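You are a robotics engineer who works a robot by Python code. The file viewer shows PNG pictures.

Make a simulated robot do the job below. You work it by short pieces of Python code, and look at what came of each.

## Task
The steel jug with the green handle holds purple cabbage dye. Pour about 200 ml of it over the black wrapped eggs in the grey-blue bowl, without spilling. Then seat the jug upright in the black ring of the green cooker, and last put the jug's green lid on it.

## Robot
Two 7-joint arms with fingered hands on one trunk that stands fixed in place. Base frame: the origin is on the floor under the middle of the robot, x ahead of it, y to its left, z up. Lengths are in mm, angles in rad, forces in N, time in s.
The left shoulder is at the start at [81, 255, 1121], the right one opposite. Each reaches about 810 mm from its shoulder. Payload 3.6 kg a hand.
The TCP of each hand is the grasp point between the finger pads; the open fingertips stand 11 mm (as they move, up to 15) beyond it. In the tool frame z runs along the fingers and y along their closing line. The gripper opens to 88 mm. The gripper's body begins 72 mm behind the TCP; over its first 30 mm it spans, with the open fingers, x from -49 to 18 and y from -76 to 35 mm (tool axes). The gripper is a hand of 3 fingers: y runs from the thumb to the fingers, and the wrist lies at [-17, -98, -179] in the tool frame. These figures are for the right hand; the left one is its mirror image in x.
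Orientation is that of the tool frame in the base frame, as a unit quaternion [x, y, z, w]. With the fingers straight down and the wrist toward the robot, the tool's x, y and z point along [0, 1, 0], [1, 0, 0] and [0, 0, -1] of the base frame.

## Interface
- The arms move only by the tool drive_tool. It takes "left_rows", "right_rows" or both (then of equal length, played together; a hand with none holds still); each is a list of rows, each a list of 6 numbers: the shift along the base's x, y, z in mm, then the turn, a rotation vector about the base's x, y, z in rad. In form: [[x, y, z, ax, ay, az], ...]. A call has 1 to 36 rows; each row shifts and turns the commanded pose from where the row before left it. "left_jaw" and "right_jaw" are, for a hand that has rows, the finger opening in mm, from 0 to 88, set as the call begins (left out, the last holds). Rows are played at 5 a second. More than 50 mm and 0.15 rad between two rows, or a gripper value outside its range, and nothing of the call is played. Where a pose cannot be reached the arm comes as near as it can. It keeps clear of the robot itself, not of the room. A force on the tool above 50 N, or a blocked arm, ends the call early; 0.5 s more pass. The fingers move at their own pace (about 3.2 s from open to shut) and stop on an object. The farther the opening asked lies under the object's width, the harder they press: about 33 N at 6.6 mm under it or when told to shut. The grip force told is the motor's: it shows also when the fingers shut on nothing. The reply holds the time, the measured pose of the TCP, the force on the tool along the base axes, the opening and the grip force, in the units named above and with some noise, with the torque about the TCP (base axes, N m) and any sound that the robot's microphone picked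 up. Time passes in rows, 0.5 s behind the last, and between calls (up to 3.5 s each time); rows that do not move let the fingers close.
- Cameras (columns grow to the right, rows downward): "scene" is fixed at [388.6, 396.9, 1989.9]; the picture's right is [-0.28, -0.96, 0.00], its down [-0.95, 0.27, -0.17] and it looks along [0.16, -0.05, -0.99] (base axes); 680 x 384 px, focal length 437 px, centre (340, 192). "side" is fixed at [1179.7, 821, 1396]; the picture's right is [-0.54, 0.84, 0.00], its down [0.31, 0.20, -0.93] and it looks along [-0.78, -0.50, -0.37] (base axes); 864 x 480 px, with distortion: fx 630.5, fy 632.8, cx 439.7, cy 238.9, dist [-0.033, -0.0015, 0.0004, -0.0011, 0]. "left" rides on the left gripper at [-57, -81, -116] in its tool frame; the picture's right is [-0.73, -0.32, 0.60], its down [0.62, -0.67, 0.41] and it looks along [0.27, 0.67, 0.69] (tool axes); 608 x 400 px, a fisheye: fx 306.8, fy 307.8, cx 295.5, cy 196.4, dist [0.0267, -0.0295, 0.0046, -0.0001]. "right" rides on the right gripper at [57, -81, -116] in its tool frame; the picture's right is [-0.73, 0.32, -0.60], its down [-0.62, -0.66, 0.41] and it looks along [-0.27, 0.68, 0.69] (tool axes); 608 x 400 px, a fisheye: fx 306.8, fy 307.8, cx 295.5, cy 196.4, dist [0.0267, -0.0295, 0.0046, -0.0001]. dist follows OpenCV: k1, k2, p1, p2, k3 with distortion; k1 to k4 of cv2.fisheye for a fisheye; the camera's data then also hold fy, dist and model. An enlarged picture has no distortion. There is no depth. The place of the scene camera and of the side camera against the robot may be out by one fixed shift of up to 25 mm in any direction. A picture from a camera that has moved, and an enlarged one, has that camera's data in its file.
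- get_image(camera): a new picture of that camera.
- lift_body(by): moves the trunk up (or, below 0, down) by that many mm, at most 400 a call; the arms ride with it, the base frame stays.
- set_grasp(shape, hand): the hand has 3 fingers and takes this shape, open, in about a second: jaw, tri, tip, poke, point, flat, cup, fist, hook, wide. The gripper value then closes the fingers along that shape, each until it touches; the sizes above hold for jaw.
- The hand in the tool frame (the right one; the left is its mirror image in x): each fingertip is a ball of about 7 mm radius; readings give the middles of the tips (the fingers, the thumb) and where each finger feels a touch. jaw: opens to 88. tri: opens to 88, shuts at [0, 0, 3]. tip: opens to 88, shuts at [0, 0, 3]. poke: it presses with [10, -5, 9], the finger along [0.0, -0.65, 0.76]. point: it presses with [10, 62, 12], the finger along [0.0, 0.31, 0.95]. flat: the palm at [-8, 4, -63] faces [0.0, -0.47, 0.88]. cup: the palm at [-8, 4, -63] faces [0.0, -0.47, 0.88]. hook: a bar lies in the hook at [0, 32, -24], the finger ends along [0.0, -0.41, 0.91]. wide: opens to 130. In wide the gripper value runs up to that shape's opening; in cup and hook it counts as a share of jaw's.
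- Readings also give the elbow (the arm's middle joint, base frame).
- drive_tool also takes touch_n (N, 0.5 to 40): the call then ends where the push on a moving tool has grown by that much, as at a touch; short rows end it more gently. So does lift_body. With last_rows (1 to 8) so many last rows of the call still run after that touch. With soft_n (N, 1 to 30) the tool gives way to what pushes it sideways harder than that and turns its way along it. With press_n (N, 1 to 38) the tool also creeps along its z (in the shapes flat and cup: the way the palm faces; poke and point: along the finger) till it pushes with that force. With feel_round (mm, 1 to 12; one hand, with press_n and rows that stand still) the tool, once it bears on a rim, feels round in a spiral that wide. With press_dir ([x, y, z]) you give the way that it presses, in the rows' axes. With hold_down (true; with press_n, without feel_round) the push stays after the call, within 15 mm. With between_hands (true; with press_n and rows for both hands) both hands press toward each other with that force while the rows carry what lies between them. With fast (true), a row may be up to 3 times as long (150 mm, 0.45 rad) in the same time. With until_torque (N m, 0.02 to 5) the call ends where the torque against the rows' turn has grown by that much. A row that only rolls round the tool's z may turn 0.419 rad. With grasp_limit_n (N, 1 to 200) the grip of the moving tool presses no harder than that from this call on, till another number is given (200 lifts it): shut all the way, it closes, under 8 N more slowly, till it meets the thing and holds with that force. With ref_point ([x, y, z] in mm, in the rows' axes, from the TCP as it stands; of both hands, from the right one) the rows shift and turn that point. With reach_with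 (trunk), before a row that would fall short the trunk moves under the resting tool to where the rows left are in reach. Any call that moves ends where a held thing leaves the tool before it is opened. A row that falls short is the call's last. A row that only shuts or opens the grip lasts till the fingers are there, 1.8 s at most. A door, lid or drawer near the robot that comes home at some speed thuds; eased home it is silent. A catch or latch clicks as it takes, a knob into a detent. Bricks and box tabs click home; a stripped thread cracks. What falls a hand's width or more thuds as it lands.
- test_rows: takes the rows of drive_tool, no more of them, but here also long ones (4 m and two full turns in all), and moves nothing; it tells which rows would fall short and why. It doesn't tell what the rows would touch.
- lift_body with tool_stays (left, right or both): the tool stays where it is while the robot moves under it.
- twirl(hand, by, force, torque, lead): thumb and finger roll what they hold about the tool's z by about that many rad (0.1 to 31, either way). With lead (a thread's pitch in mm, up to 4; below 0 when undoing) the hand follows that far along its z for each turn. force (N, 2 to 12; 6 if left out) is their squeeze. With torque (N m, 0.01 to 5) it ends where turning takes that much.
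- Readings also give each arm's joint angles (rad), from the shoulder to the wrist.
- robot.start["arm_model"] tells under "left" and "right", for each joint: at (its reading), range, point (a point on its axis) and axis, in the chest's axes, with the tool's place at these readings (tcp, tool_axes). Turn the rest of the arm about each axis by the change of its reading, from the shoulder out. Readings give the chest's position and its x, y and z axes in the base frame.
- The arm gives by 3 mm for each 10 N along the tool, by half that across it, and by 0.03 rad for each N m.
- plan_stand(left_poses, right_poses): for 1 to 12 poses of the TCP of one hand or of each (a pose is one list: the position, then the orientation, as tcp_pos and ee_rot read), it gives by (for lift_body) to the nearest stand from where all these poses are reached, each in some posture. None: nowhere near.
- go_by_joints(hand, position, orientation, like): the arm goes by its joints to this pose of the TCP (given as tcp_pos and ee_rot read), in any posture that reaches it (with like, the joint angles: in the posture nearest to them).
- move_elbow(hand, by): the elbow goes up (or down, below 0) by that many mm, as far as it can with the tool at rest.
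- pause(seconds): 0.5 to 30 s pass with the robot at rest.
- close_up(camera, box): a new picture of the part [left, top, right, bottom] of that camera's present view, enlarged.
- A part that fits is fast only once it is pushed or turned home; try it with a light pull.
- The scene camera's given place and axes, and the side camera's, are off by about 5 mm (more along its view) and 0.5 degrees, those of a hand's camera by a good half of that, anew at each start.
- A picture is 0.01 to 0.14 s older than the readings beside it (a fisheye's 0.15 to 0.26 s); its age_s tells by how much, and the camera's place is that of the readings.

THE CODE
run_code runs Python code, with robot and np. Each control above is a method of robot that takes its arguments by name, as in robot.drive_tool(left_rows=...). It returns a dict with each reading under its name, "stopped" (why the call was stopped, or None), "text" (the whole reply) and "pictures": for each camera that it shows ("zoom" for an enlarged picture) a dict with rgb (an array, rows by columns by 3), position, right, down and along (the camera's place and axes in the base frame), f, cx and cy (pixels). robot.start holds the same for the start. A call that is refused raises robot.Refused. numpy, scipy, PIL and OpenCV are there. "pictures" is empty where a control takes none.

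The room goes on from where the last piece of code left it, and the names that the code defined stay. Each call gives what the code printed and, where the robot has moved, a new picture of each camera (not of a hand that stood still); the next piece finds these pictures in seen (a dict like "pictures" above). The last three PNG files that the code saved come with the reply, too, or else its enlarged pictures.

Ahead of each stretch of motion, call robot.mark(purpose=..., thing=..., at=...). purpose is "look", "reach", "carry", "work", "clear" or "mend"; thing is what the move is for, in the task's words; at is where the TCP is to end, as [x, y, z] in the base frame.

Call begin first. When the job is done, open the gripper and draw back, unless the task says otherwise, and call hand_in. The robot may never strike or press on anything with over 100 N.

Request:
begin()

```text
The code runs in /workdir/runs/start0.
clock: 0.0
left_tcp_pos: [315.4, 474.8, 1256.5]
left_ee_rot: [0.708, 0.707, 0.0, 0.0]
left_ft_force: [-0.2, -0.2, 0.2]
left_ft_torque: [0.0, 0.03, 0.03]
left_grip_width: 87.6
left_grasp_force: 0.1
left_shape: jaw
left_fingertips: [[-9.9, 51.2, 3.5], [10.3, 51.2, 2.7], [0.6, -51.3, 0.7]]
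left_joint angles: [0.456, 1.717, 0.803, 1.817, 1.831, -1.963, 0.379]
left_elbow: [81.8, 559.3, 1186.2]
right_tcp_pos: [411.9, 34.0, 1282.5]
right_ee_rot: [0.706, 0.708, -0.001, -0.001]
right_ft_force: [-0.1, -0.1, 0.0]
right_ft_torque: [-0.01, 0.01, 0.03]
right_grip_width: 87.7
right_grasp_force: 0.0
right_shape: jaw
right_fingertips: [[10.7, 51.5, 2.5], [-9.9, 50.7, 3.1], [-0.8, -50.6, 0.1]]
right_joint angles: [2.419, 0.037, -1.178, 1.419, -1.59, 1.965, -1.754]
right_elbow: [319.7, -240.2, 1330.6]
trunk travel left (down, up): [-265.0, 492.0]
chest position: [64.5, 1.2, 1122.6]
chest axes: [[0.9868, -0.0003, -0.1621], [0.0, 1.0, -0.0015], [0.1621, 0.0015, 0.9868]]
at 0 s; pictures: scene, right, left, side
```

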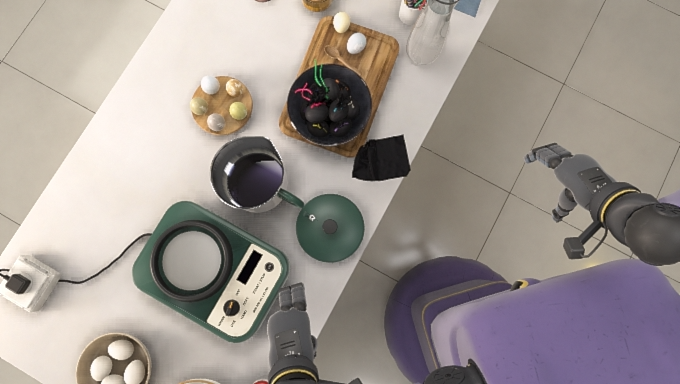

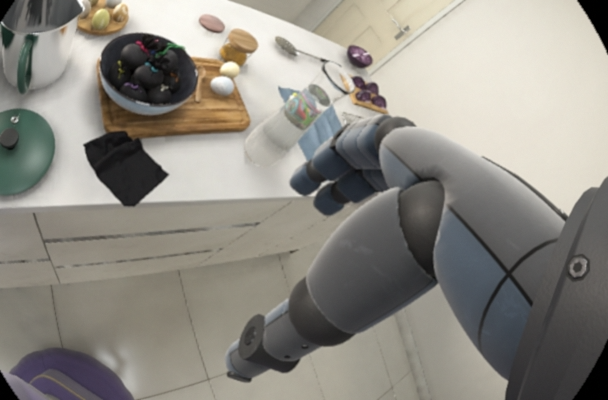

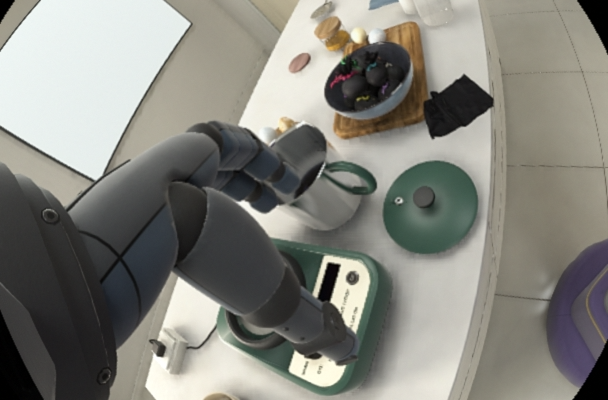

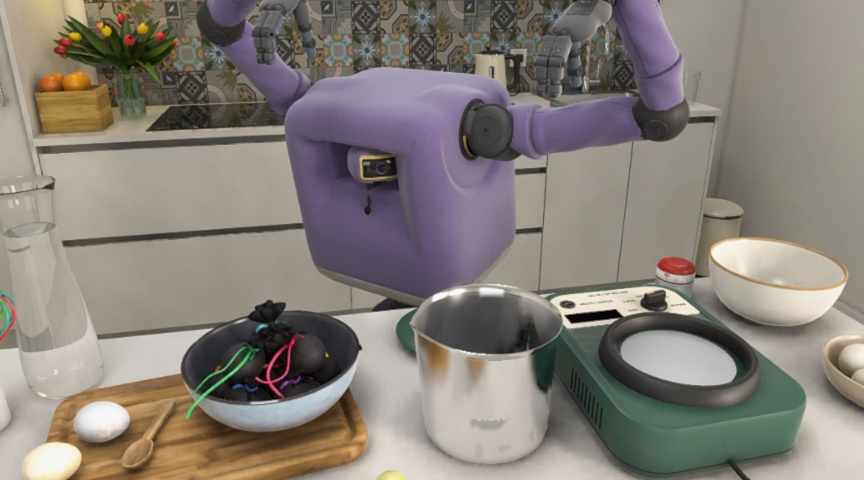

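```python
import json, cv2
from PIL import Image
s=robot.start
for k,v in s.items():
    if k not in('pictures','text'): print(k,v)
for c,p in s['pictures'].items():
    print(c,{k:(v if k!='rgb' else v.shape) for k,v in p.items()})
z1=robot.close_up(camera='scene',box=[190,120,380,280])
z2=robot.close_up(camera='side',box=[380,260,600,480])
z3=robot.close_up(camera='left',box=[250,100,500,270])
for z in(z1,z2,z3):
    print({k:(v if k!='rgb' else v.shape) for k,v in z['pictures']['zoom'].items()})
```

```text
stopped None
clock 0.0
left_tcp_pos [315.4, 474.8, 1256.5]
left_ee_rot [0.708, 0.707, 0.0, 0.0]
left_ft_force [-0.2, -0.2, 0.2]
left_ft_torque [0.0, 0.03, 0.03]
left_grip_width 87.6
left_grasp_force 0.1
left_shape jaw
left_fingertips [[-9.9, 51.2, 3.5], [10.3, 51.2, 2.7], [0.6, -51.3, 0.7]]
left_joint angles [0.456, 1.717, 0.803, 1.817, 1.831, -1.963, 0.379]
left_elbow [81.8, 559.3, 1186.2]
right_tcp_pos [411.9, 34.0, 1282.5]
right_ee_rot [0.706, 0.708, -0.001, -0.001]
right_ft_force [-0.1, -0.1, 0.0]
right_ft_torque [-0.01, 0.01, 0.03]
right_grip_width 87.7
right_grasp_force 0.0
right_shape jaw
right_fingertips [[10.7, 51.5, 2.5], [-9.9, 50.7, 3.1], [-0.8, -50.6, 0.1]]
right_joint angles [2.419, 0.037, -1.178, 1.419, -1.59, 1.965, -1.754]
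right_elbow [319.7, -240.2, 1330.6]
trunk travel left (down, up) [-265.0, 492.0]
chest position [64.5, 1.2, 1122.6]
chest axes [[0.9868, -0.0003, -0.1621], [0.0, 1.0, -0.0015], [0.1621, 0.0015, 0.9868]]
arm_model {'left': {'at': [0.4564, 1.71688, 0.80268, 1.81619, 1.8305, -1.96332, 0.37821], 'range': [[-1.15192, 2.96706], [-0.40143, 2.56563], [-2.56563, 2.56563], [0.03491, 2.51327], [-2.86234, 2.86234], [-2.00713, 2.00713], [-3.00197, 3.00197]], 'point': [[16.7, 184.9, 0.8], [16.7, 252.9, 0.9], [10.6, 345.5, 13.2], [5.5, 558.4, 69.6], [34.8, 554.0, 161.6], [96.3, 486.8, 335.0], [136.1, 486.9, 297.1]], 'axis': [[0.0002, -1.0, -0.0015], [0.8964, -0.0004, 0.4432], [0.0648, -0.9891, -0.132], [0.9493, 0.1018, -0.2974], [-0.3141, 0.3432, -0.8852], [-0.2553, -0.9286, -0.2694], [-0.7247, -0.0006, 0.6891]], 'slides': [False, False, False, False, False, False, False], 'tcp': [222.1, 470.3, 174.5], 'tool_axes': [[0.0009, 1.0, 0.0018], [0.9864, -0.0012, 0.1641], [0.1641, 0.0017, -0.9864]]}, 'right': {'at': [2.41972, 0.037, -1.17775, 1.41895, -1.5893, 1.96594, -1.75458], 'range': [[-1.15192, 2.96706], [-0.40143, 2.56563], [-2.56563, 2.56563], [0.03491, 2.51327], [-2.86234, 2.86234], [-2.00713, 2.00713], [-3.00197, 3.00197]], 'point': [[16.8, -188.3, 0.2], [16.8, -256.3, 0.1], [78.4, -259.9, 70.5], [214.5, -241.3, 242.8], [219.6, -162.9, 299.2], [187.6, 14.6, 375.6], [227.5, 14.7, 337.6]], 'axis': [[0.0002, -1.0, -0.0015], [0.7524, 0.0012, -0.6587], [0.6583, -0.038, 0.7518], [-0.7043, -0.3838, 0.5973], [-0.1632, 0.9063, 0.3899], [-0.6778, 0.1842, -0.7118], [0.7245, 0.0023, -0.6893]], 'slides': [False, False, False, False, False, False, False], 'tcp': [313.4, 31.8, 215.1], 'tool_axes': [[-0.0007, 1.0, 0.0026], [0.9865, 0.0003, 0.1637], [0.1637, 0.0026, -0.9865]]}}
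scene {'position': array([ 388.6,  396.9, 1989.9]), 'right': array([-0.2751, -0.9614,  0.    ]), 'down': array([-0.9477,  0.2712, -0.1684]), 'along': array([ 0.1619, -0.0463, -0.9857]), 'f': 436.9, 'cx': 340.0, 'cy': 192.0, 'age_s': 0.044, 'rgb': (384, 680, 3)}
right {'position': array([ 331.4,   91.8, 1397.6]), 'right': array([ 0.3203, -0.7331,  0.5999]), 'down': array([-0.6641, -0.6253, -0.4096]), 'along': array([ 0.6754, -0.2671, -0.6873]), 'f': 306.8, 'cx': 295.5, 'cy': 196.4, 'fy': 307.8, 'dist': array([ 0.0267, -0.0295,  0.0046, -0.0001]), 'model': 'fisheye', 'age_s': 0.247, 'rgb': (400, 608, 3)}
left {'position': array([ 234.3,  418.8, 1374.1]), 'right': array([-0.3192, -0.736 , -0.5969]), 'down': array([-0.6655,  0.6226, -0.4117]), 'along': array([ 0.6747,  0.2658, -0.6886]), 'f': 306.8, 'cx': 295.5, 'cy': 196.4, 'fy': 307.8, 'dist': array([ 0.0267, -0.0295,  0.0046, -0.0001]), 'model': 'fisheye', 'age_s': 0.209, 'rgb': (400, 608, 3)}
side {'position': array([1179.7,  821. , 1396. ]), 'right': array([-0.5366,  0.8438,  0.    ]), 'down': array([ 0.3106,  0.1975, -0.9298]), 'along': array([-0.7846, -0.499 , -0.368 ]), 'f': 630.5, 'cx': 439.7, 'cy': 238.9, 'fy': 632.8, 'dist': array([-0.033 , -0.0015,  0.0004, -0.0011,  0.    ]), 'model': 'radial', 'age_s': 0.035, 'rgb': (480, 864, 3)}
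{'position': array([ 388.6,  396.9, 1989.9]), 'right': array([-0.2751, -0.9614,  0.    ]), 'down': array([-0.9477,  0.2712, -0.1684]), 'along': array([ 0.1619, -0.0463, -0.9857]), 'f': 1048.5, 'cx': 472.0, 'cy': 172.8, 'age_s': 0.044, 'rgb': (384, 680, 3)}
{'position': array([1179.7,  821. , 1396. ]), 'right': array([-0.5366,  0.8438,  0.    ]), 'down': array([ 0.3106,  0.1975, -0.9298]), 'along': array([-0.7846, -0.499 , -0.368 ]), 'f': 1369.7, 'cx': 321.3, 'cy': -45.8, 'age_s': 0.035, 'rgb': (480, 864, 3)}
{'position': array([ 234.3,  418.8, 1374.1]), 'right': array([-0.3192, -0.736 , -0.5969]), 'down': array([-0.6655,  0.6226, -0.4117]), 'along': array([ 0.6747,  0.2658, -0.6886]), 'f': 628.9, 'cx': 96.7, 'cy': 333.9, 'age_s': 0.209, 'rgb': (608, 608, 3)}
at 0 s; pictures: 002_zoom.png, 003_zoom.png, 004_zoom.png
```

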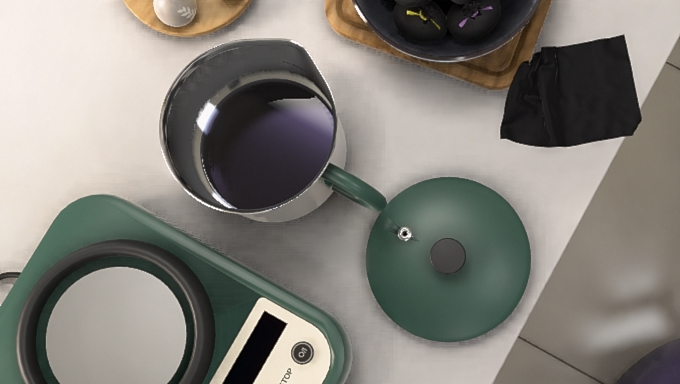

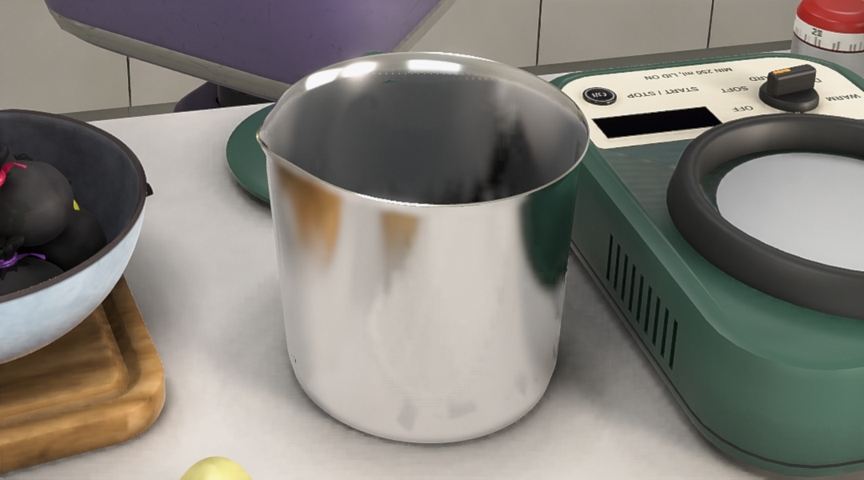

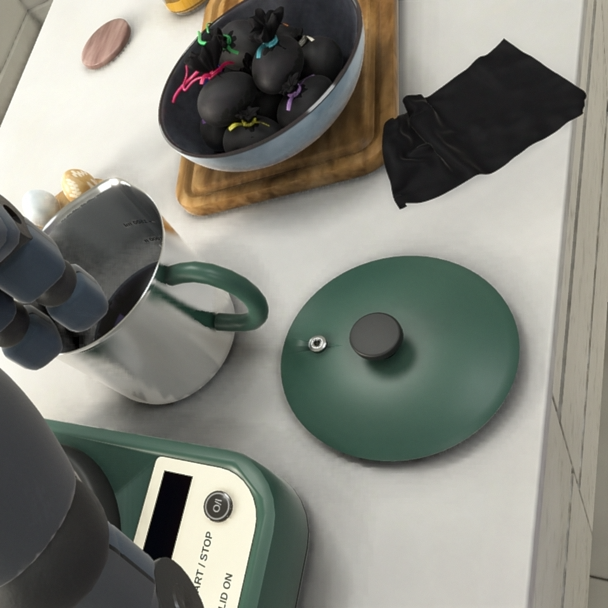

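```python
from scipy.spatial.transform import Rotation as Rot
from scipy.optimize import least_squares
np.set_printoptions(precision=3,suppress=True,linewidth=160)
def ray(p,u,v):
    fx=p['f'];fy=p.get('fy',fx)
    K=np.array([[fx,0,p['cx']],[0,fy,p['cy']],[0,0,1.]])
    pt=np.array([[[u,v]]],float)
    m=p.get('model')
    if m=='fisheye': x,y=cv2.fisheye.undistortPoints(pt,K,np.array(p['dist'],float))[0,0]
    elif m=='radial': x,y=cv2.undistortPoints(pt,K,np.array(p['dist'],float))[0,0]
    else: x,y=(u-p['cx'])/fx,(v-p['cy'])/fy
    d=x*p['right']+y*p['down']+p['along']
    return np.array(p['position'],float),d/np.linalg.norm(d)
def proj(p,X):
    X=np.atleast_2d(np.array(X,float))-p['position']
    c=np.stack([X@p['right'],X@p['down'],X@p['along']],1)
    fx=p['f'];fy=p.get('fy',fx)
    K=np.array([[fx,0,p['cx']],[0,fy,p['cy']],[0,0,1.]])
    m=p.get('model')
    if m=='fisheye':
        r=np.hypot(c[:,0],c[:,1]);th=np.arctan2(r,c[:,2]);k=p['dist']
        td=th*(1+k[0]*th**2+k[1]*th**4+k[2]*th**6+k[3]*th**8)
        return np.stack([fx*td*c[:,0]/r+p['cx'],fy*td*c[:,1]/r+p['cy']],1)
    if m=='radial': return cv2.projectPoints(c.reshape(-1,1,3),np.zeros(3),np.zeros(3),K,np.array(p['dist'],float))[0].reshape(-1,2)
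    return np.stack([fx*c[:,0]/c[:,2]+p['cx'],fy*c[:,1]/c[:,2]+p['cy']],1)
def tri(*obs):
    A=np.zeros((3,3));b=np.zeros(3);rs=[]
    for p,u,v in obs:
        o,d=ray(p,u,v);M=np.eye(3)-np.outer(d,d);A+=M;b+=M@o;rs.append((o,M))
    X=np.linalg.solve(A,b)
    return X,[round(float(np.linalg.norm(M@(X-o))),1) for o,M in rs]
def onz(p,u,v,z):
    o,d=ray(p,u,v);return o+d*(z-o[2])/d[2]
def zoom(cam,box): return robot.close_up(camera=cam,box=box)['pictures']['zoom']
def save(p,name,scale=1):
    im=Image.fromarray(p['rgb'] if isinstance(p,dict) else p)
    if scale!=1: im=im.resize((int(im.width*scale),int(im.height*scale)),Image.LANCZOS)
    im.save(name)
Zs1=z1['pictures']['zoom'];Zd1=z2['pictures']['zoom'];Zl1=z3['pictures']['zoom']
Zs2=zoom('scene',[200,130,320,220])
Zr1=zoom('right',[0,0,120,120])
Zl2=zoom('left',[280,115,390,235])
```

```text
at 0 s; pictures: 005_zoom.png, 006_zoom.png, 007_zoom.png
```

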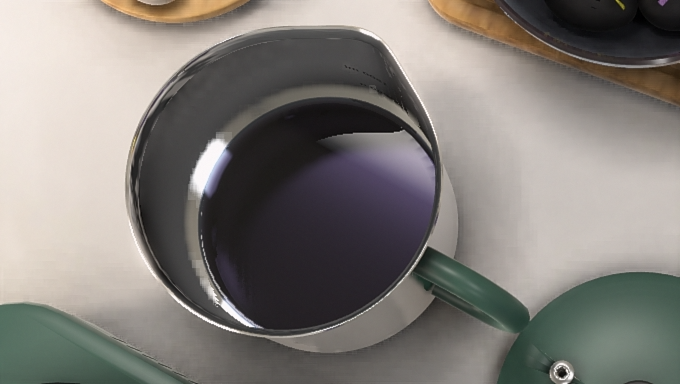

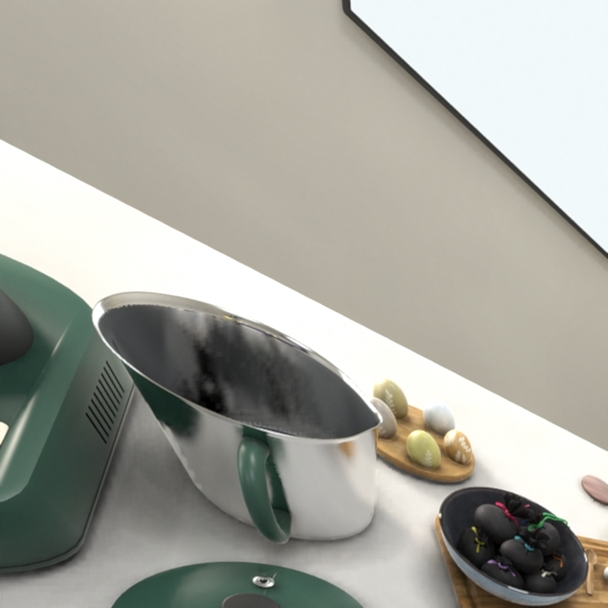

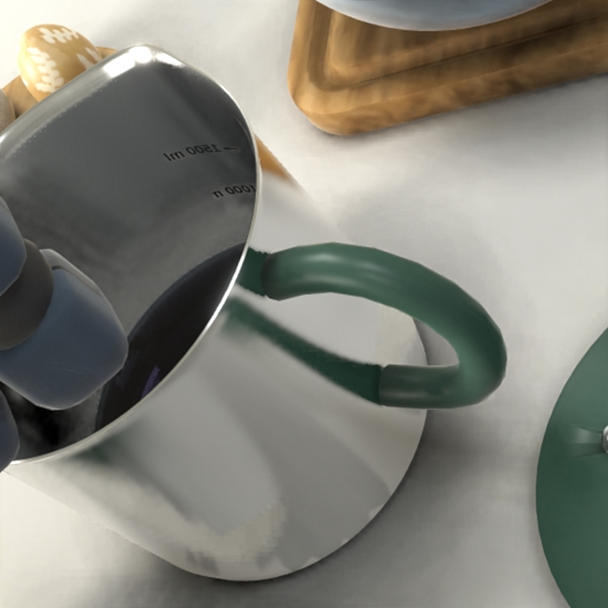

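```python
print('vent all',tri((Zs1,404.5,233),(Zl1,317,344),(Zr1,263,581)))
print('vent LR',tri((Zl1,317,344),(Zr1,263,581)))
print('knob',tri((Zs1,447.5,255.5),(Zl1,376,335)))
print('spout all',tri((Zd1,259,138),(Zs2,372,33),(Zl2,140,45),(Zr1,382,420)))
print('spout LR',tri((Zl2,140,45),(Zr1,382,420)))
print('spout fixed',tri((Zd1,259,138),(Zs2,372,33)))
print('button all',tri((Zs1,302,352),(Zl1,218,505),(Zd1,599,95)))
print('button fixed',tri((Zs1,302,352),(Zd1,599,95)))
Zs3=zoom('scene',[270,0,420,165])
Zd3=zoom('side',[20,280,380,480])
Zr3=zoom('right',[85,10,265,150])
```

```text
vent all (array([516.182, 430.674, 913.025]), [7.8, 2.7, 8.1])
vent LR (array([506.87 , 427.06 , 923.469]), [2.3, 2.3])
knob (array([488.743, 392.205, 917.942]), [2.1, 2.1])
spout all (array([ 691.659,  470.436, 1051.24 ]), [8.3, 13.1, 6.9, 6.8])
spout LR (array([ 688.82 ,  468.937, 1045.092]), [0.0, 0.0])
spout fixed (array([ 698.663,  475.501, 1065.375]), [2.9, 2.9])
button all (array([424.922, 548.781, 985.369]), [8.1, 7.9, 4.4])
button fixed (array([431.642, 551.901, 992.821]), [1.9, 1.9])
at 0 s; pictures: 008_zoom.png, 009_zoom.png, 010_zoom.png
```

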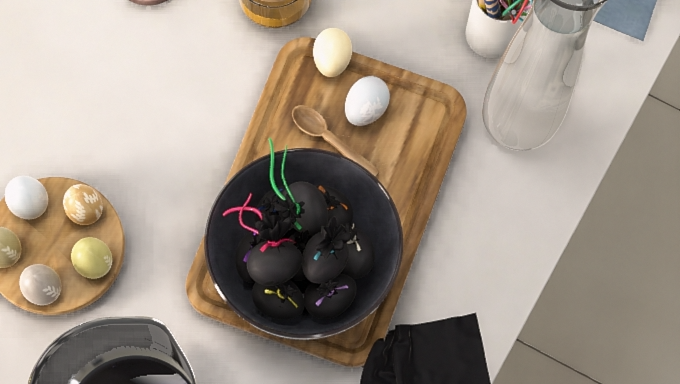

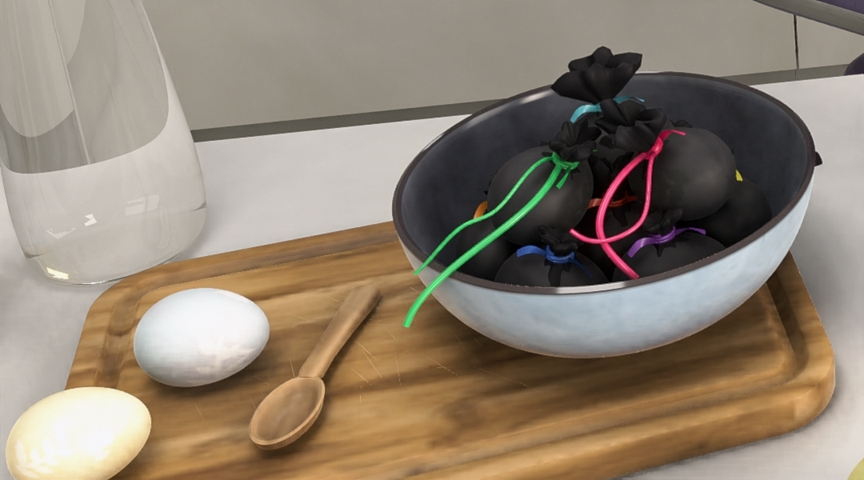

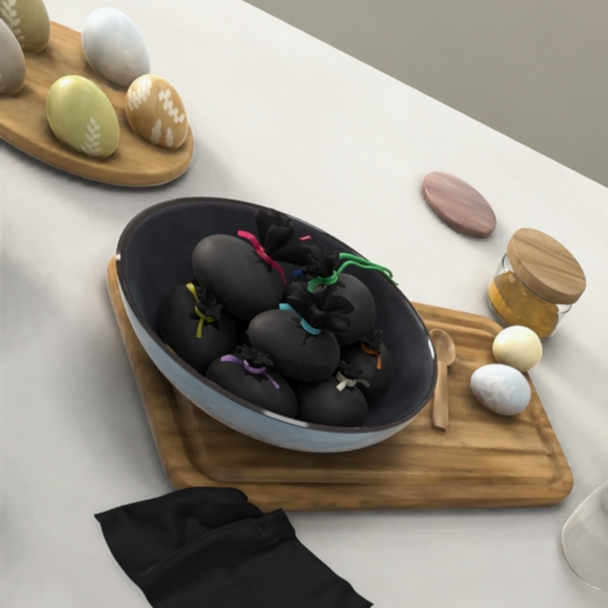

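```python
P=s['pictures']
def tips(r,h):
    R=Rot.from_quat(r[h+'_ee_rot']);return R.apply(np.array(r[h+'_fingertips']))+np.array(r[h+'_tcp_pos'])
def overlay(p,pts,name,scale=1,r=2,col=(255,0,0),lines=None):
    im=p['rgb'].copy()
    if scale!=1: im=cv2.resize(im,None,fx=scale,fy=scale,interpolation=cv2.INTER_CUBIC)
    im=np.ascontiguousarray(im)
    if pts is not None and len(pts):
        for u,v in proj(p,pts):
            if np.isfinite(u) and abs(u)<1e4 and abs(v)<1e4: cv2.circle(im,(int(round((u+.5)*scale-.5)),int(round((v+.5)*scale-.5))),r,col,-1)
    Image.fromarray(im).save(name)
Za=zoom('scene',[505,125,615,235]);Zb=zoom('scene',[250,265,330,345]);Zc=zoom('side',[520,20,620,110])
overlay(Za,tips(s,'right'),'a.png');overlay(Zb,tips(s,'left'),'b.png');overlay(Zc,tips(s,'left'),'c.png')
print(tips(s,'left'),tips(s,'right'))
```

```text
[[ 366.586  464.828 1253.   ]
 [ 366.615  485.028 1253.8  ]
 [ 264.101  475.473 1255.8  ]] [[ 463.362   44.846 1279.854]
 [ 462.619   24.243 1279.257]
 [ 361.302   33.057 1282.543]]
at 0 s; pictures: a.png, b.png, c.png
```

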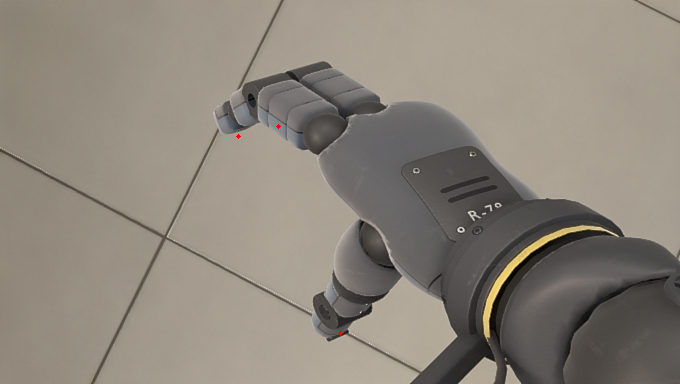

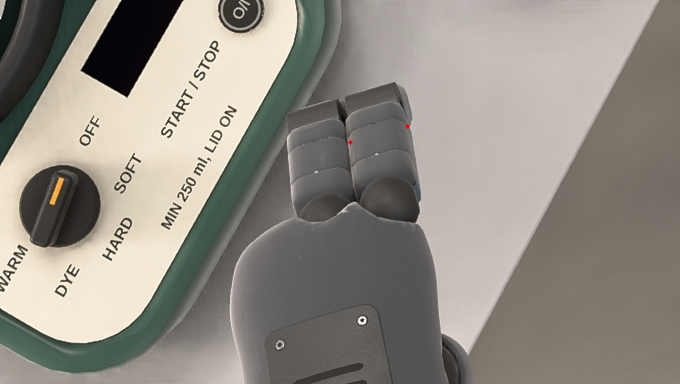

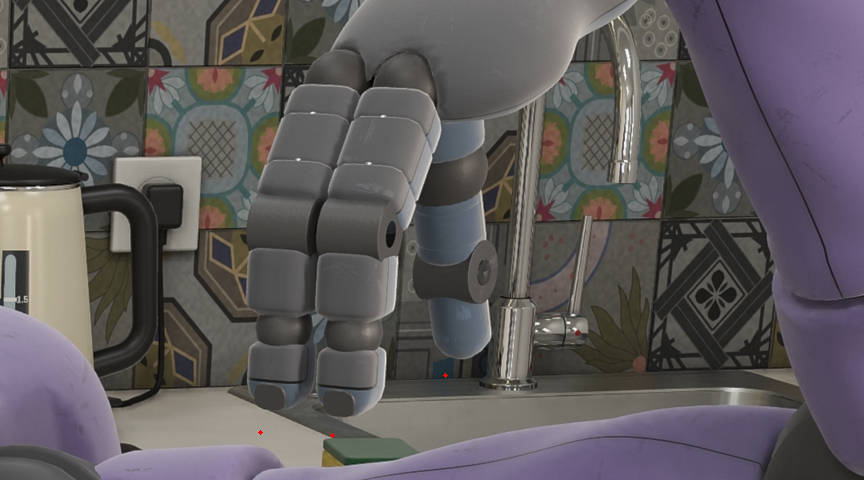

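```python
Zl4=zoom('left',[280,0,460,140])
Zs4=zoom('scene',[120,190,300,350])
Zd4=zoom('side',[530,270,830,480])
```

```text
at 0 s; pictures: 014_zoom.png, 015_zoom.png, 016_zoom.png
```

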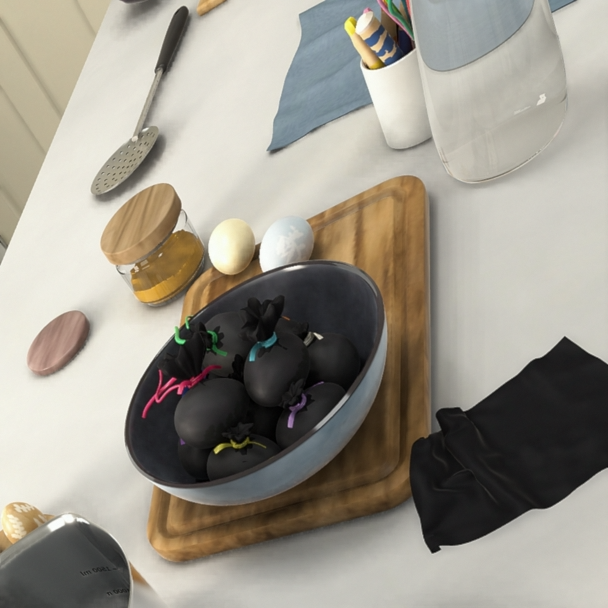

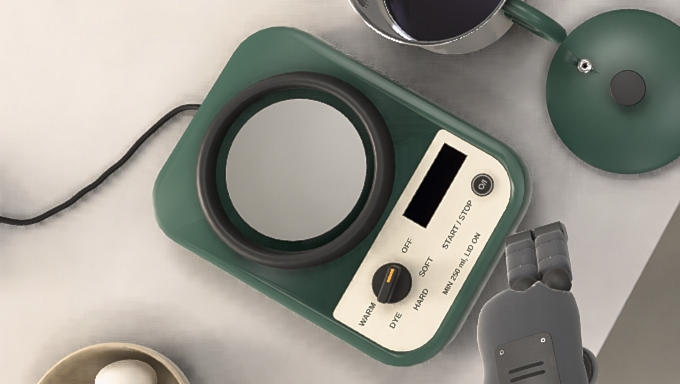

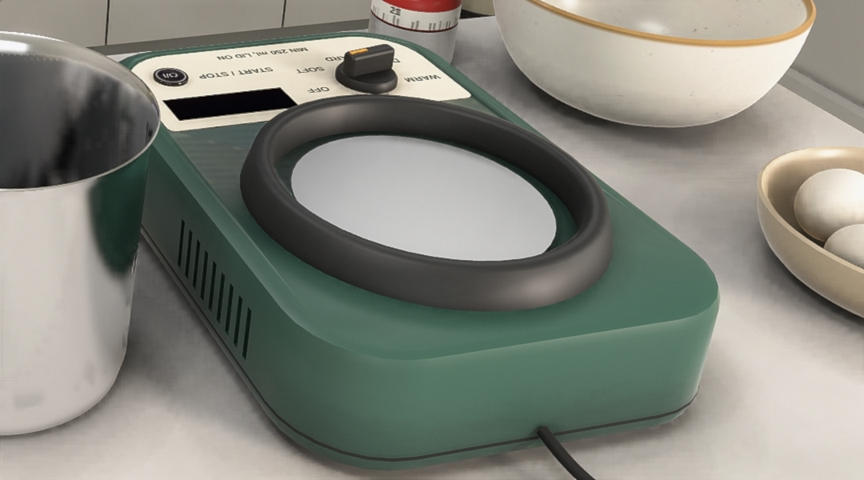

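```python
for z in (Zs1,Zs2,Zs3,Zs4,Za,Zb,P['scene']): z['cam']='scene'
for z in (Zd1,Zd3,Zd4,Zc,P['side']): z['cam']='side'
for z in (Zl1,Zl2,Zl4,P['left']): z['cam']='left'
for z in (Zr1,Zr3,P['right']): z['cam']='right'
OBS={
'vent':[(Zs1,404.5,233),(Zl1,317,344),(Zr1,263,581)],
'knob':[(Zs1,447.5,255.5),(Zl1,376,335)],
'spout':[(Zd1,259,138),(Zs2,372,33),(Zl2,140,45),(Zr1,382,420)],
'button':[(Zs1,302,352),(Zl1,218,505),(Zd1,599,95)],
'wegg':[(Zs3,367,100.5),(Zd3,201.5,337),(Zr3,501,389)],
'yegg':[(Zs3,332.5,52),(Zd3,79,437),(Zr3,518,349),(Zl4,231.5,246)],
'gtip':[(Zs3,271,139),(Zd3,407,325),(Zr3,396,286)],
'gegg':[(Zs3,91,258),(Zr3,83,116)],
'oegg':[(Zs3,83,204),(Zr3,157,111)],
'wegg2':[(Zs3,26,197),(Zr3,116,47)],
'dispRR':[(Zs1,264,311),(Zl1,165,470),(Zd1,607,138)],
'dispFR':[(Zs1,287,323),(Zl1,193,476),(Zd1,592,119)],
'dispRL':[(Zb,81,71),(Zd1,722,124)],
'dispFL':[(Zb,128,96),(Zd1,706,106)],
'cloth1':[(Zs1,625,35),(Zl1,504,39),(Zl4,565,336)],
'cloth2':[(Zs1,500,138),(Zl1,400,208),(Zl4,432,554),(Zr3,94,515)],
'spoonend':[(Zs3,375,172),(Zd3,366,290),(Zr3,440,428)],
'pinktip':[(Zs3,223,214),(Zl4,143,417),(Zd3,638,278)],
}
del OBS['spoonend'],OBS['pinktip']
tl=tips(s,'left');tr=tips(s,'right')
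CTRL=[(Zc,278,385,tl[0]),(Zc,350,390,tl[1]),(Zc,461,335,tl[2]),(Za,227,120,tr[0]),(Za,326,323,tr[2])]
cams=['scene','side','left','right']
def corr(p,x):
    i=cams.index(p['cam']);t=x[3+6*i:6+6*i].copy();w=x[6+6*i:9+6*i]
    q=dict(p);B=np.stack([p['right'],p['down'],p['along']],1)
    R=Rot.from_rotvec(B@w)
    q['position']=p['position']+B@t+(x[:3] if i<2 else 0)
    for k in('right','down','along'): q[k]=R.apply(p[k])
    return q
basef={'scene':437,'side':630,'left':307,'right':307}
names=list(OBS)
def res(x):
    r=[x[:3]/14]
    for i in range(4):
        st,sr=(np.array([3,3,6.]),np.radians(.35)) if i<2 else (np.array([2,2,3.]),np.radians(.25))
        r+= [x[3+6*i:6+6*i]/st,x[6+6*i:9+6*i]/sr]
    for j,n in enumerate(names):
        X=x[27+3*j:30+3*j]
        for p,u,v in OBS[n]: r.append((proj(corr(p,x),X)[0]-[u,v])/(1.5 if n!='spout' else 4))
    for p,u,v,X in CTRL: r.append((proj(corr(p,x),X)[0]-[u,v])/5)
    return np.concatenate(r)
x0=np.concatenate([np.zeros(27)]+[tri(*OBS[n])[0] for n in names])
sol=least_squares(res,x0,x_scale='jac');XC=sol.x[:27]
print(XC[:3]);print(XC[3:].reshape(4,6)*[1,1,1,57.3,57.3,57.3]);print(sol.cost)
for j,n in enumerate(names):
    X=sol.x[27+3*j:30+3*j];print(n,X,[np.round(proj(corr(p,XC),X)[0]-[u,v],1).tolist() for p,u,v in OBS[n]])
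for p,u,v,X in CTRL: print(proj(corr(p,XC),X)[0]-[u,v])
```

```text
[  2.207  -5.931 -11.471]
[[ 1.438  1.007 -3.493 -0.652  0.107  0.002]
 [-0.182  1.784 -4.797  0.005  0.102 -0.05 ]
 [-0.536  0.337 -5.499  0.161  0.043 -0.127]
 [ 0.454 -1.238  1.308  0.241  0.154  0.054]]
16.42729491295378
vent [508.628 425.276 925.163] [[-0.6, 1.1], [0.1, -0.4], [0.5, -0.1]]
knob [474.252 389.074 942.874] [[-0.2, 0.0], [0.1, -0.1]]
spout [ 691.877  467.894 1046.005] [[0.3, 0.1], [0.6, 1.0], [-1.4, -0.3], [1.1, 1.9]]
button [421.934 546.303 973.935] [[-0.2, -0.3], [-0.1, 0.4], [-0.3, -0.1]]
wegg [905.928 196.833 941.347] [[-0.8, -0.5], [0.4, 0.0], [0.8, 0.5]]
yegg [971.943 216.356 940.966] [[-0.1, -0.9], [0.5, 0.2], [0.1, 0.6], [-0.3, -0.4]]
gtip [873.392 309.087 973.124] [[2.9, 1.1], [-1.1, 0.3], [-2.0, -1.9]]
gegg [814.451 530.169 938.989] [[0.1, -0.1], [-0.1, 0.0]]
oegg [875.014 524.151 939.736] [[-0.2, 0.4], [0.3, -0.1]]
wegg2 [899.196 581.158 940.694] [[-0.1, 0.3], [0.2, -0.1]]
dispRR [469.866 571.093 972.48 ] [[0.3, -1.0], [0.2, 0.5], [0.3, -0.2]]
dispFR [452.187 553.618 972.33 ] [[-0.3, -0.1], [-0.2, 0.6], [-0.6, -0.1]]
dispRL [414.127 625.497 972.437] [[0.8, -0.5], [1.3, -0.2]]
dispFL [396.497 607.99  971.968] [[-0.9, 0.6], [-1.5, 0.2]]
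cloth1 [651.612 145.068 904.657] [[-1.4, -0.3], [0.5, -0.5], [0.3, 0.1]]
cloth2 [579.886 303.079 902.159] [[-0.3, 1.1], [-0.4, 0.9], [-0.1, -1.0], [0.4, 0.2]]
[1.568 1.248]
[ 2.086 -0.423]
[ 1.297 -1.733]
[ 1.812 -0.933]
[ 4.827 -4.255]
at 0 s; pictures: none, as the robot has not moved
```

```python
C=lambda p:corr(p,XC)
def circ(c,r,n=72):
    a=np.linspace(0,2*np.pi,n,endpoint=False);return np.stack([c[0]+r*np.cos(a),c[1]+r*np.sin(a),np.full(n,c[2])],1)
def fitcirc(obs,x0,z=None,cor=True):
    def f(x):
        r=[]
        for p,pts in obs:
            q=C(p) if cor else p
            pp=proj(q,circ([x[0],x[1],x[2] if z is None else z],x[3],1440))
            for u,v in pts:
                d=np.hypot(pp[:,0]-u,pp[:,1]-v);i=d.argmin();t=pp[(i+1)%1440]-pp[i-1];t/=np.linalg.norm(t)
                r.append(t[0]*(v-pp[i,1])-t[1]*(u-pp[i,0]))
        if z is not None: r.append(x[2]-z)
        return np.array(r)
    so=least_squares(f,x0,diff_step=1e-4);return so.x,np.round(so.fun,1)
rim,e=fitcirc([(Zs2,[(126,180),(135,135),(165,85),(205,50),(133,235),(160,285),(205,322),(265,337),(330,329),(385,300),(425,255),(441,190)]),
 (Zd1,[(420,52),(480,57),(540,77),(580,108),(590,135),(570,171),(520,196),(440,207),(380,202),(350,60)]),
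 (Zl2,[(261,180),(247,255),(205,335),(140,405),(75,450),(20,463)]),
 (Zr1,[(92,315),(130,292),(200,301),(130,367),(200,411),(270,434)])],[650,520,1046,72]);print('rim',rim,e)
bowl,e=fitcirc([(Zs3,[(205,245),(230,180),(300,148),(370,172),(403,240),(375,310),(305,339),(235,312)]),
 (Zd3,[(392,212),(430,145),(520,95),(680,72),(780,100),(817,160),(770,230),(680,275),(570,294),(460,280),(410,250)]),
 (Zl4,[(125,430),(160,350),(240,285),(320,260),(375,285),(386,330),(340,410),(260,468),(180,489),(135,465)]),
 (Zr3,[(116,255),(140,210),(200,197),(330,237),(410,305),(438,370),(420,410),(360,433),(280,420),(190,365),(135,300)])],[755,310,990,98]);print('bowl',bowl,e)
lid,e=fitcirc([(Zs1,[(366,260),(390,202),(450,177),(510,205),(531,260),(508,317),(450,342),(390,318)]),
 (Zl1,[(281,360),(310,297),(410,256),(490,283),(521,350),(490,415),(385,461),(310,430)]),
 (Zd1,[(226,155),(240,124),(245,190)])],[474,390,910,78]);print('lid',lid,e)
plate,e=fitcirc([(Zs4,[(226,170),(246,120),(297,98.5),(347,120),(367,170),(347,219),(297,240.5),(246,220)]),
 (Zd4,[(291,180),(320,147),(390,136),(470,148),(530,182),(556,225),(535,255)])],[570,680,975,58]);print('plate',plate,e)
ringo,e=fitcirc([(Zs4,[(197,170),(225,100),(295,71),(366,99),(396,170),(367,240),(297,269),(226,239)]),
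 (Zd4,[(240,190),(270,235),(350,283),(480,310),(570,297),(610,255)])],[570,680,975,80]);print('ring outer',ringo,e)
knob,e=fitcirc([(Zs1,[(430,256),(447.5,238),(465,256),(447.5,273)]),(Zl1,[(349,335),(378,312),(402,334),(374,358)])],[474,390,943,17]);print('knob',knob,e)
overlay(C(Zd1),np.vstack([circ(rim[:3],rim[3]),circ([rim[0],rim[1],900],60),circ([rim[0],rim[1],912],68)]),'a.png',r=1)
overlay(C(Zl2),np.vstack([circ(rim[:3],rim[3]),circ([rim[0],rim[1],900],60),circ([rim[0],rim[1],912],68)]),'b.png',r=1)
overlay(C(Zs2),np.vstack([circ(rim[:3],rim[3]),circ([rim[0],rim[1],900],60),circ([rim[0],rim[1],912],68)]),'c.png',r=1,scale=1.5)
```

```text
rim [ 629.353  531.193 1045.88    81.216] [-1.4 -1.1 -1.4  0.  -1.   0.   1.1 -0.9 -0.9  0.8  3.1 -0.6 -0.1  0.6 -0.1 -0.5 -0.2 -0.1  0.6  1.6  2.7 -0.2 -1.  -0.8 -1.4 -2.2  1.3 -1.4  2.9  1.4  1.
  0.8  2.7  0.6]
bowl [751.772 311.395 989.812 101.515] [-1.7 -1.5 -0.6  0.2  0.8  1.7  1.5 -0.3  2.   0.1  0.6  1.4  0.6 -0.1 -0.3  0.4  0.4  0.6  0.9 -1.2 -0.7 -1.8 -0.8 -1.6  3.5  2.   0.1  1.6 -1.6  2.   3.9
  0.5 -1.8 -1.9 -0.4 -2.   0.   0.1 -5.3 -6.2]
lid [474.97  388.915 910.307  84.209] [-0.5 -1.5 -1.1 -0.7  0.7  1.7  1.2  0.5  0.8  1.2 -0.7 -0.3  0.5 -2.7  0.8 -0.8 -0.5  0.8  1.9]
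plate [483.578 712.033 974.788  66.403] [-0.1  2.   0.6 -1.   0.9  2.1 -0.2 -1.6  0.2 -2.2 -1.4  2.2  0.5  0.  -1. ]
ring outer [484.529 711.901 972.204  93.47 ] [ 1.4  3.7 -0.6 -2.7  0.8  3.  -0.  -2.5 -0.1 -0.8 -0.1  0.4  0.9 -1.6]
knob [474.185 389.419 944.323  17.949] [-1.2 -0.5 -0.1 -0.8  0.9  0.2  0.1  0.8]
at 0 s; pictures: a.png, b.png, c.png
```

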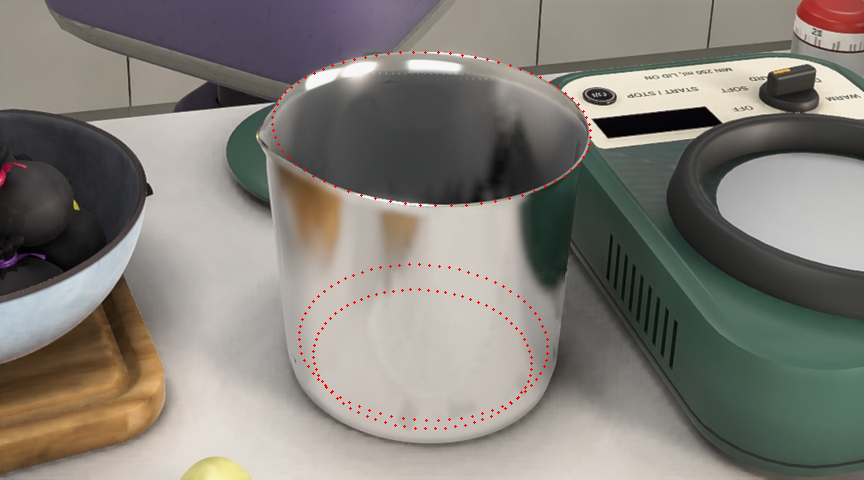

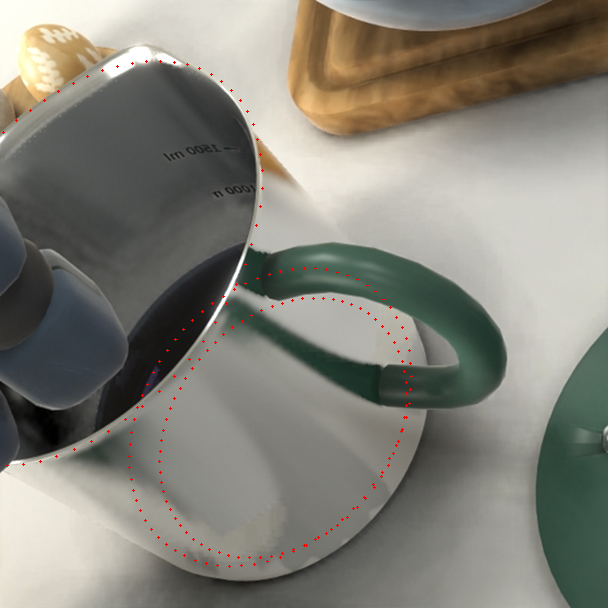

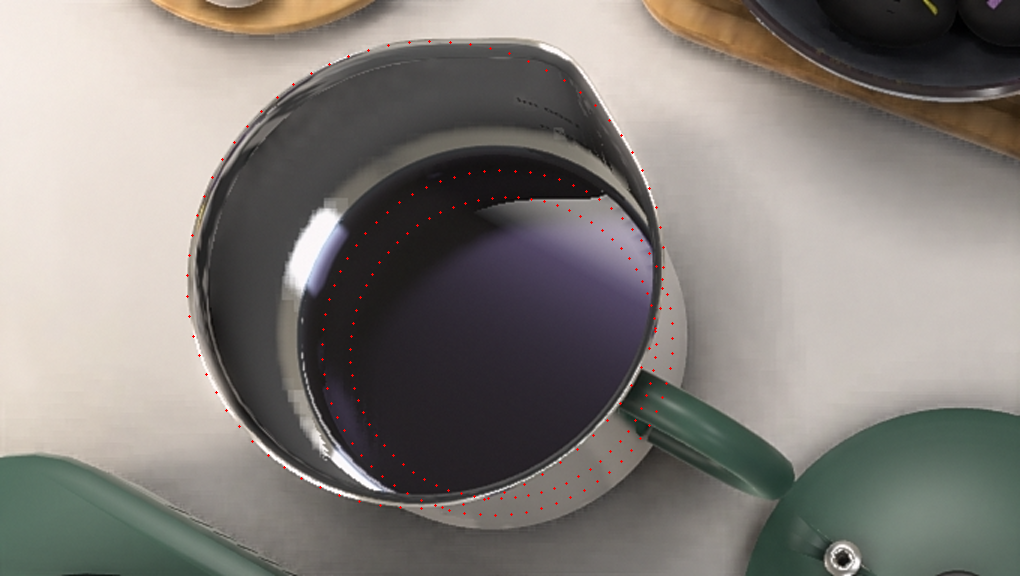

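```python
J=np.array([rim[0],rim[1],900.])
def onplane(p,u,v,X0,n):
    o,d=ray(p,u,v);return o+d*((np.array(X0)-o)@n)/(d@n)
print('upper root',tri((C(Zl2),268,275),(C(Zr1),255,437),(C(Zs2),423,260)))
print('lower root',tri((C(Zl2),382,386),(C(Zr1),281,517)))
for ang in(-133,-135,-137):
    a=np.radians(ang);hd=np.array([np.cos(a),np.sin(a),0]);hn=np.array([-hd[1],hd[0],0])
    print(ang)
    H=[]
    for u,v in[(268,275),(300,270),(335,268),(375,274),(410,290),(445,313),(470,340),(483,365),(478,383),(455,388),(420,388),(382,386)]:
        X=onplane(C(Zl2),u,v,J,hn);H.append(X);print('  r %.1f z %.1f'%((X-J)@hd,X[2]),end=';')
    print()
    if ang==-135: H135=np.array(H)
overlay(C(Zs2),H135,'a.png',scale=1.5);overlay(C(Zr1),H135,'b.png',scale=1.5)
liq,e=fitcirc([(Zs2,[(200,215),(215,160),(260,113),(335,97),(400,117),(432,160),(210,280),(245,320)]),(Zl2,[(243,243),(195,265),(155,300),(128,338)])],[629,531,940,74]);print('liq',liq,e)
R0=Rot.from_quat(s['left_ee_rot']);T0=np.array(s['left_tcp_pos'])
for x,pts in((-10,[(337,75),(283,222),(283,331),(278,385)]),(10,[(406,82),(358,230),(353,335),(350,390)]),(0,[(448,178),(452,272),(461,335)])):
    print([R0.inv().apply(onplane(C(Zc),u,v,T0+R0.apply([x,0,0]),R0.apply([1,0,0]))-T0).round(1).tolist() for u,v in pts])
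Ze=zoom('side',[235,0,335,75])
save(Ze,'c.png')
```

```text
upper root (array([ 572.975,  475.834, 1032.486]), [2.6, 2.7, 1.7])
lower root (array([577.128, 479.388, 937.689]), [2.3, 2.3])
-133
  r 71.6 z 1021.6;  r 85.3 z 1023.2;  r 98.4 z 1022.8;  r 110.1 z 1017.2;  r 116.8 z 1005.6;  r 121.2 z 989.1;  r 121.1 z 969.4;  r 117.2 z 950.3;  r 108.8 z 936.1;  r 97.9 z 932.2;  r 83.9 z 932.7;  r 69.1 z 934.9;
-135
  r 75.1 z 1025.9;  r 89.2 z 1028.4;  r 102.7 z 1028.7;  r 114.7 z 1023.9;  r 121.5 z 1012.9;  r 126.1 z 997.1;  r 125.9 z 977.8;  r 122.0 z 958.8;  r 113.4 z 944.2;  r 102.3 z 939.6;  r 87.9 z 939.0;  r 72.5 z 940.1;
-137
  r 79.1 z 1030.8;  r 93.7 z 1034.0;  r 107.6 z 1035.2;  r 119.9 z 1031.3;  r 126.9 z 1020.9;  r 131.6 z 1005.7;  r 131.4 z 986.8;  r 127.3 z 968.1;  r 118.6 z 953.1;  r 107.2 z 947.8;  r 92.3 z 946.0;  r 76.4 z 945.9;
liq [631.151 531.919 931.325  71.98 ] [-2.4 -0.1  1.4 -0.7  2.1 -2.7  1.3  0.8  0.4  1.4  0.2 -2. ]
[[-10.0, 26.2, -72.8], [-10.0, 55.2, -38.4], [-10.0, 51.0, -10.7], [-10.0, 52.2, 3.0]]
[[10.0, 28.7, -71.9], [10.0, 53.9, -37.5], [10.0, 52.5, -11.3], [10.0, 52.0, 2.7]]
[[0.0, -32.2, -43.2], [0.0, -40.9, -17.3], [0.0, -51.8, 1.2]]
at 0 s; pictures: a.png, b.png, c.png
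```

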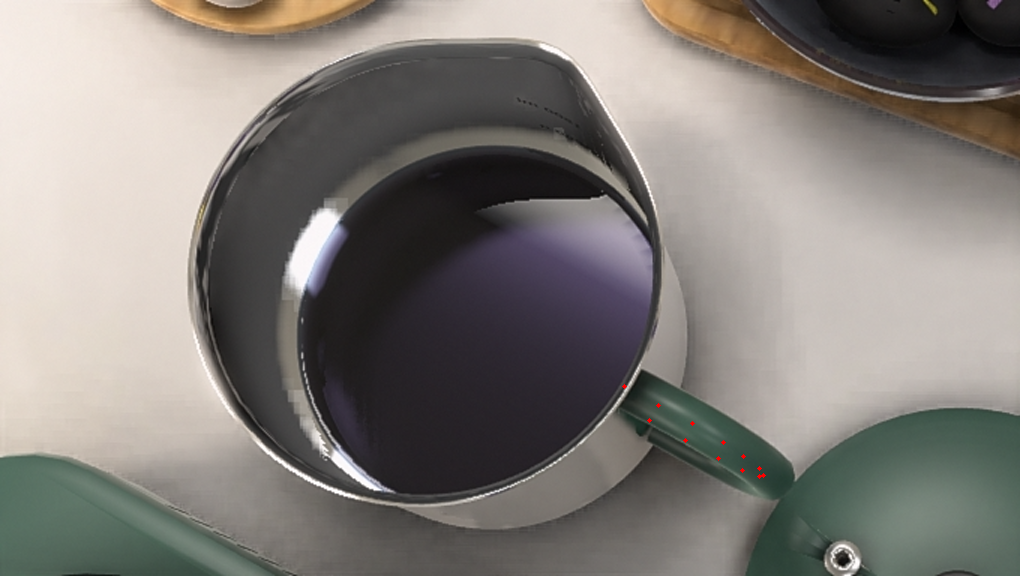

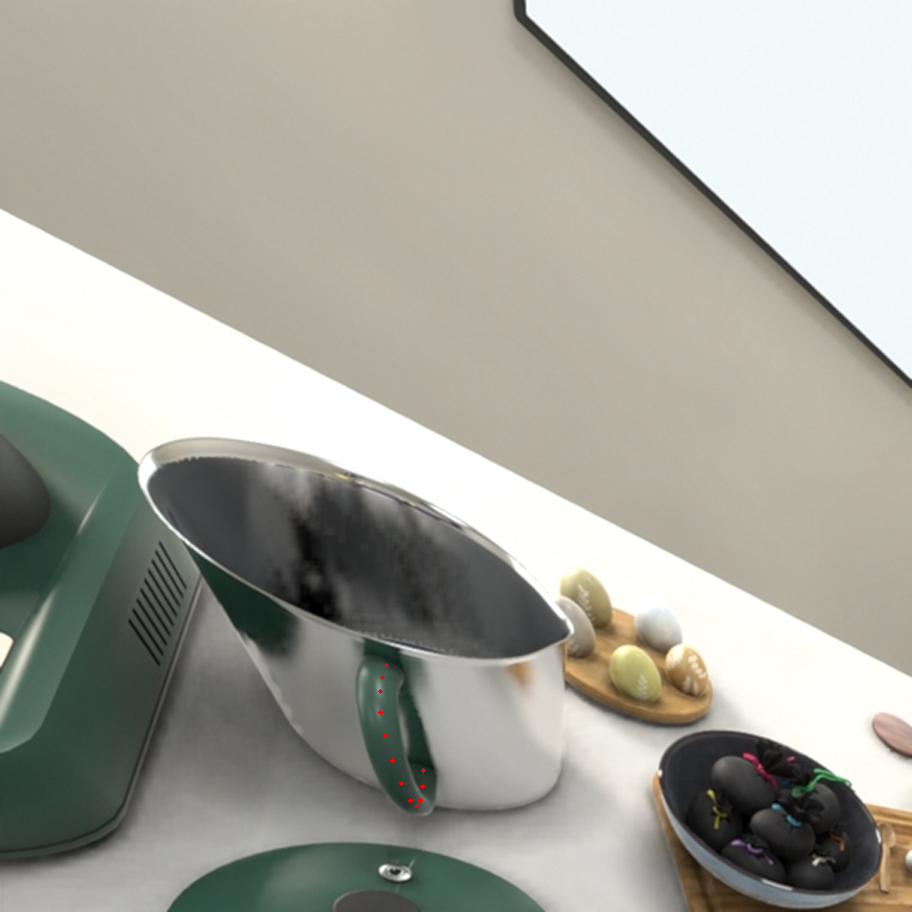

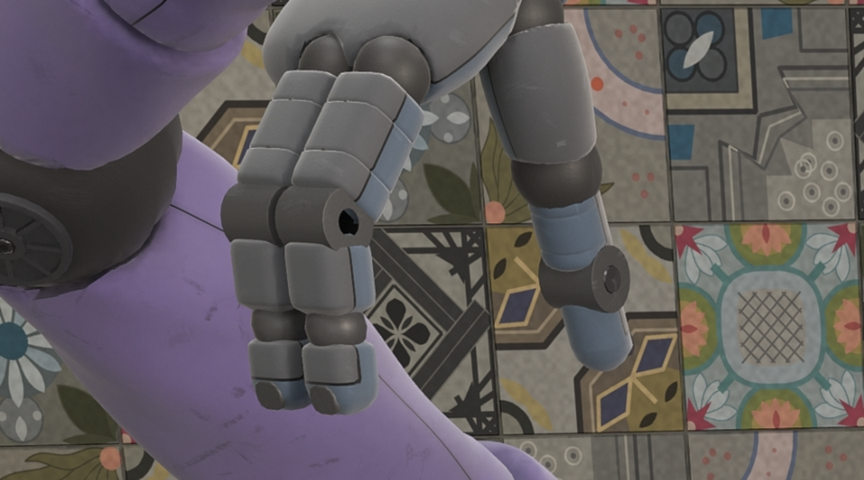

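```python
def az(a): a=np.radians(a);return np.array([np.cos(a),np.sin(a),0.])
W=az(45);U=az(-45);Z=np.array([0,0,1.])
def Rgrasp(phi,waz=45):
    y=az(waz+phi);z=az(waz+phi-90);return Rot.from_matrix(np.stack([-Z,y,z],1))
Rg=Rgrasp(30);bar=J-126*W+[0,0,95]
Tg=bar-Rg.apply([0,15,-46]);print(Tg,Rg.as_quat())
dr=(Rg*R0.inv()).as_rotvec();print(dr,np.linalg.norm(dr))
t=robot.test_rows(left_rows=[list(Tg-T0-60*W-30*U+[0,0,60])+list(dr),list(60*W+30*U-[0,0,60])+[0,0,0]]);print(t['text'])
robot.mark(purpose='reach',thing='green handle of the steel jug',at=[float(v) for v in Tg.round()])
r=robot.set_grasp(shape='hook',hand='left');print(r['text'])
Zh1=zoom('side',[500,0,660,110]);Zh2=zoom('scene',[230,265,350,384]);Lh=robot.get_image(camera='left')['pictures']['left']
save(Zh1,'a.png');save(Zh2,'b.png');save(Lh,'c.png',1.5)
```

```text
[580.808 415.703 995.   ] [ 0.092  0.701 -0.092  0.701]
[-1.323 -1.013  1.015] 1.951176223707252
every row is in reach
left fingertips at the last pose, as now bent (base frame): [[596.0, 462.0, 1006.0], [596.0, 462.0, 986.0], [567.0, 364.0, 996.0]]
clock: 1.6
left_tcp_pos: [315.4, 475.0, 1256.4]
left_ee_rot: [0.708, 0.707, -0.001, -0.001]
left_ft_force: [0.0, 0.7, -0.4]
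left_ft_torque: [0.02, 0.0, -0.02]
left_grip_width: 39.8
left_grasp_force: 0.1
left_shape: hook
left_fingertips: [[-9.8, 41.0, -0.2], [10.3, 41.8, 0.0], [-39.6, 41.6, -35.6]]
left_joint angles: [0.456, 1.717, 0.803, 1.815, 1.831, -1.963, 0.377]
left_elbow: [81.8, 559.3, 1186.2]
right_tcp_pos: [411.8, 33.7, 1282.3]
right_ee_rot: [0.706, 0.708, -0.001, 0.0]
right_ft_force: [-0.6, 1.1, 0.1]
right_ft_torque: [-0.03, 0.02, 0.01]
right_grip_width: 87.7
right_grasp_force: 0.1
right_shape: jaw
right_fingertips: [[10.7, 51.5, 2.5], [-9.9, 50.7, 3.1], [-0.8, -50.6, 0.1]]
right_joint angles: [2.419, 0.038, -1.178, 1.419, -1.588, 1.967, -1.754]
right_elbow: [319.7, -240.2, 1330.6]
trunk travel left (down, up): [-265.0, 492.0]
chest position: [64.5, 1.2, 1122.6]
chest axes: [[0.9868, -0.0002, -0.1621], [0.0, 1.0, -0.0015], [0.1621, 0.0015, 0.9868]]
at 2 s; pictures: scene, left, side, a.png, b.png, c.png
```

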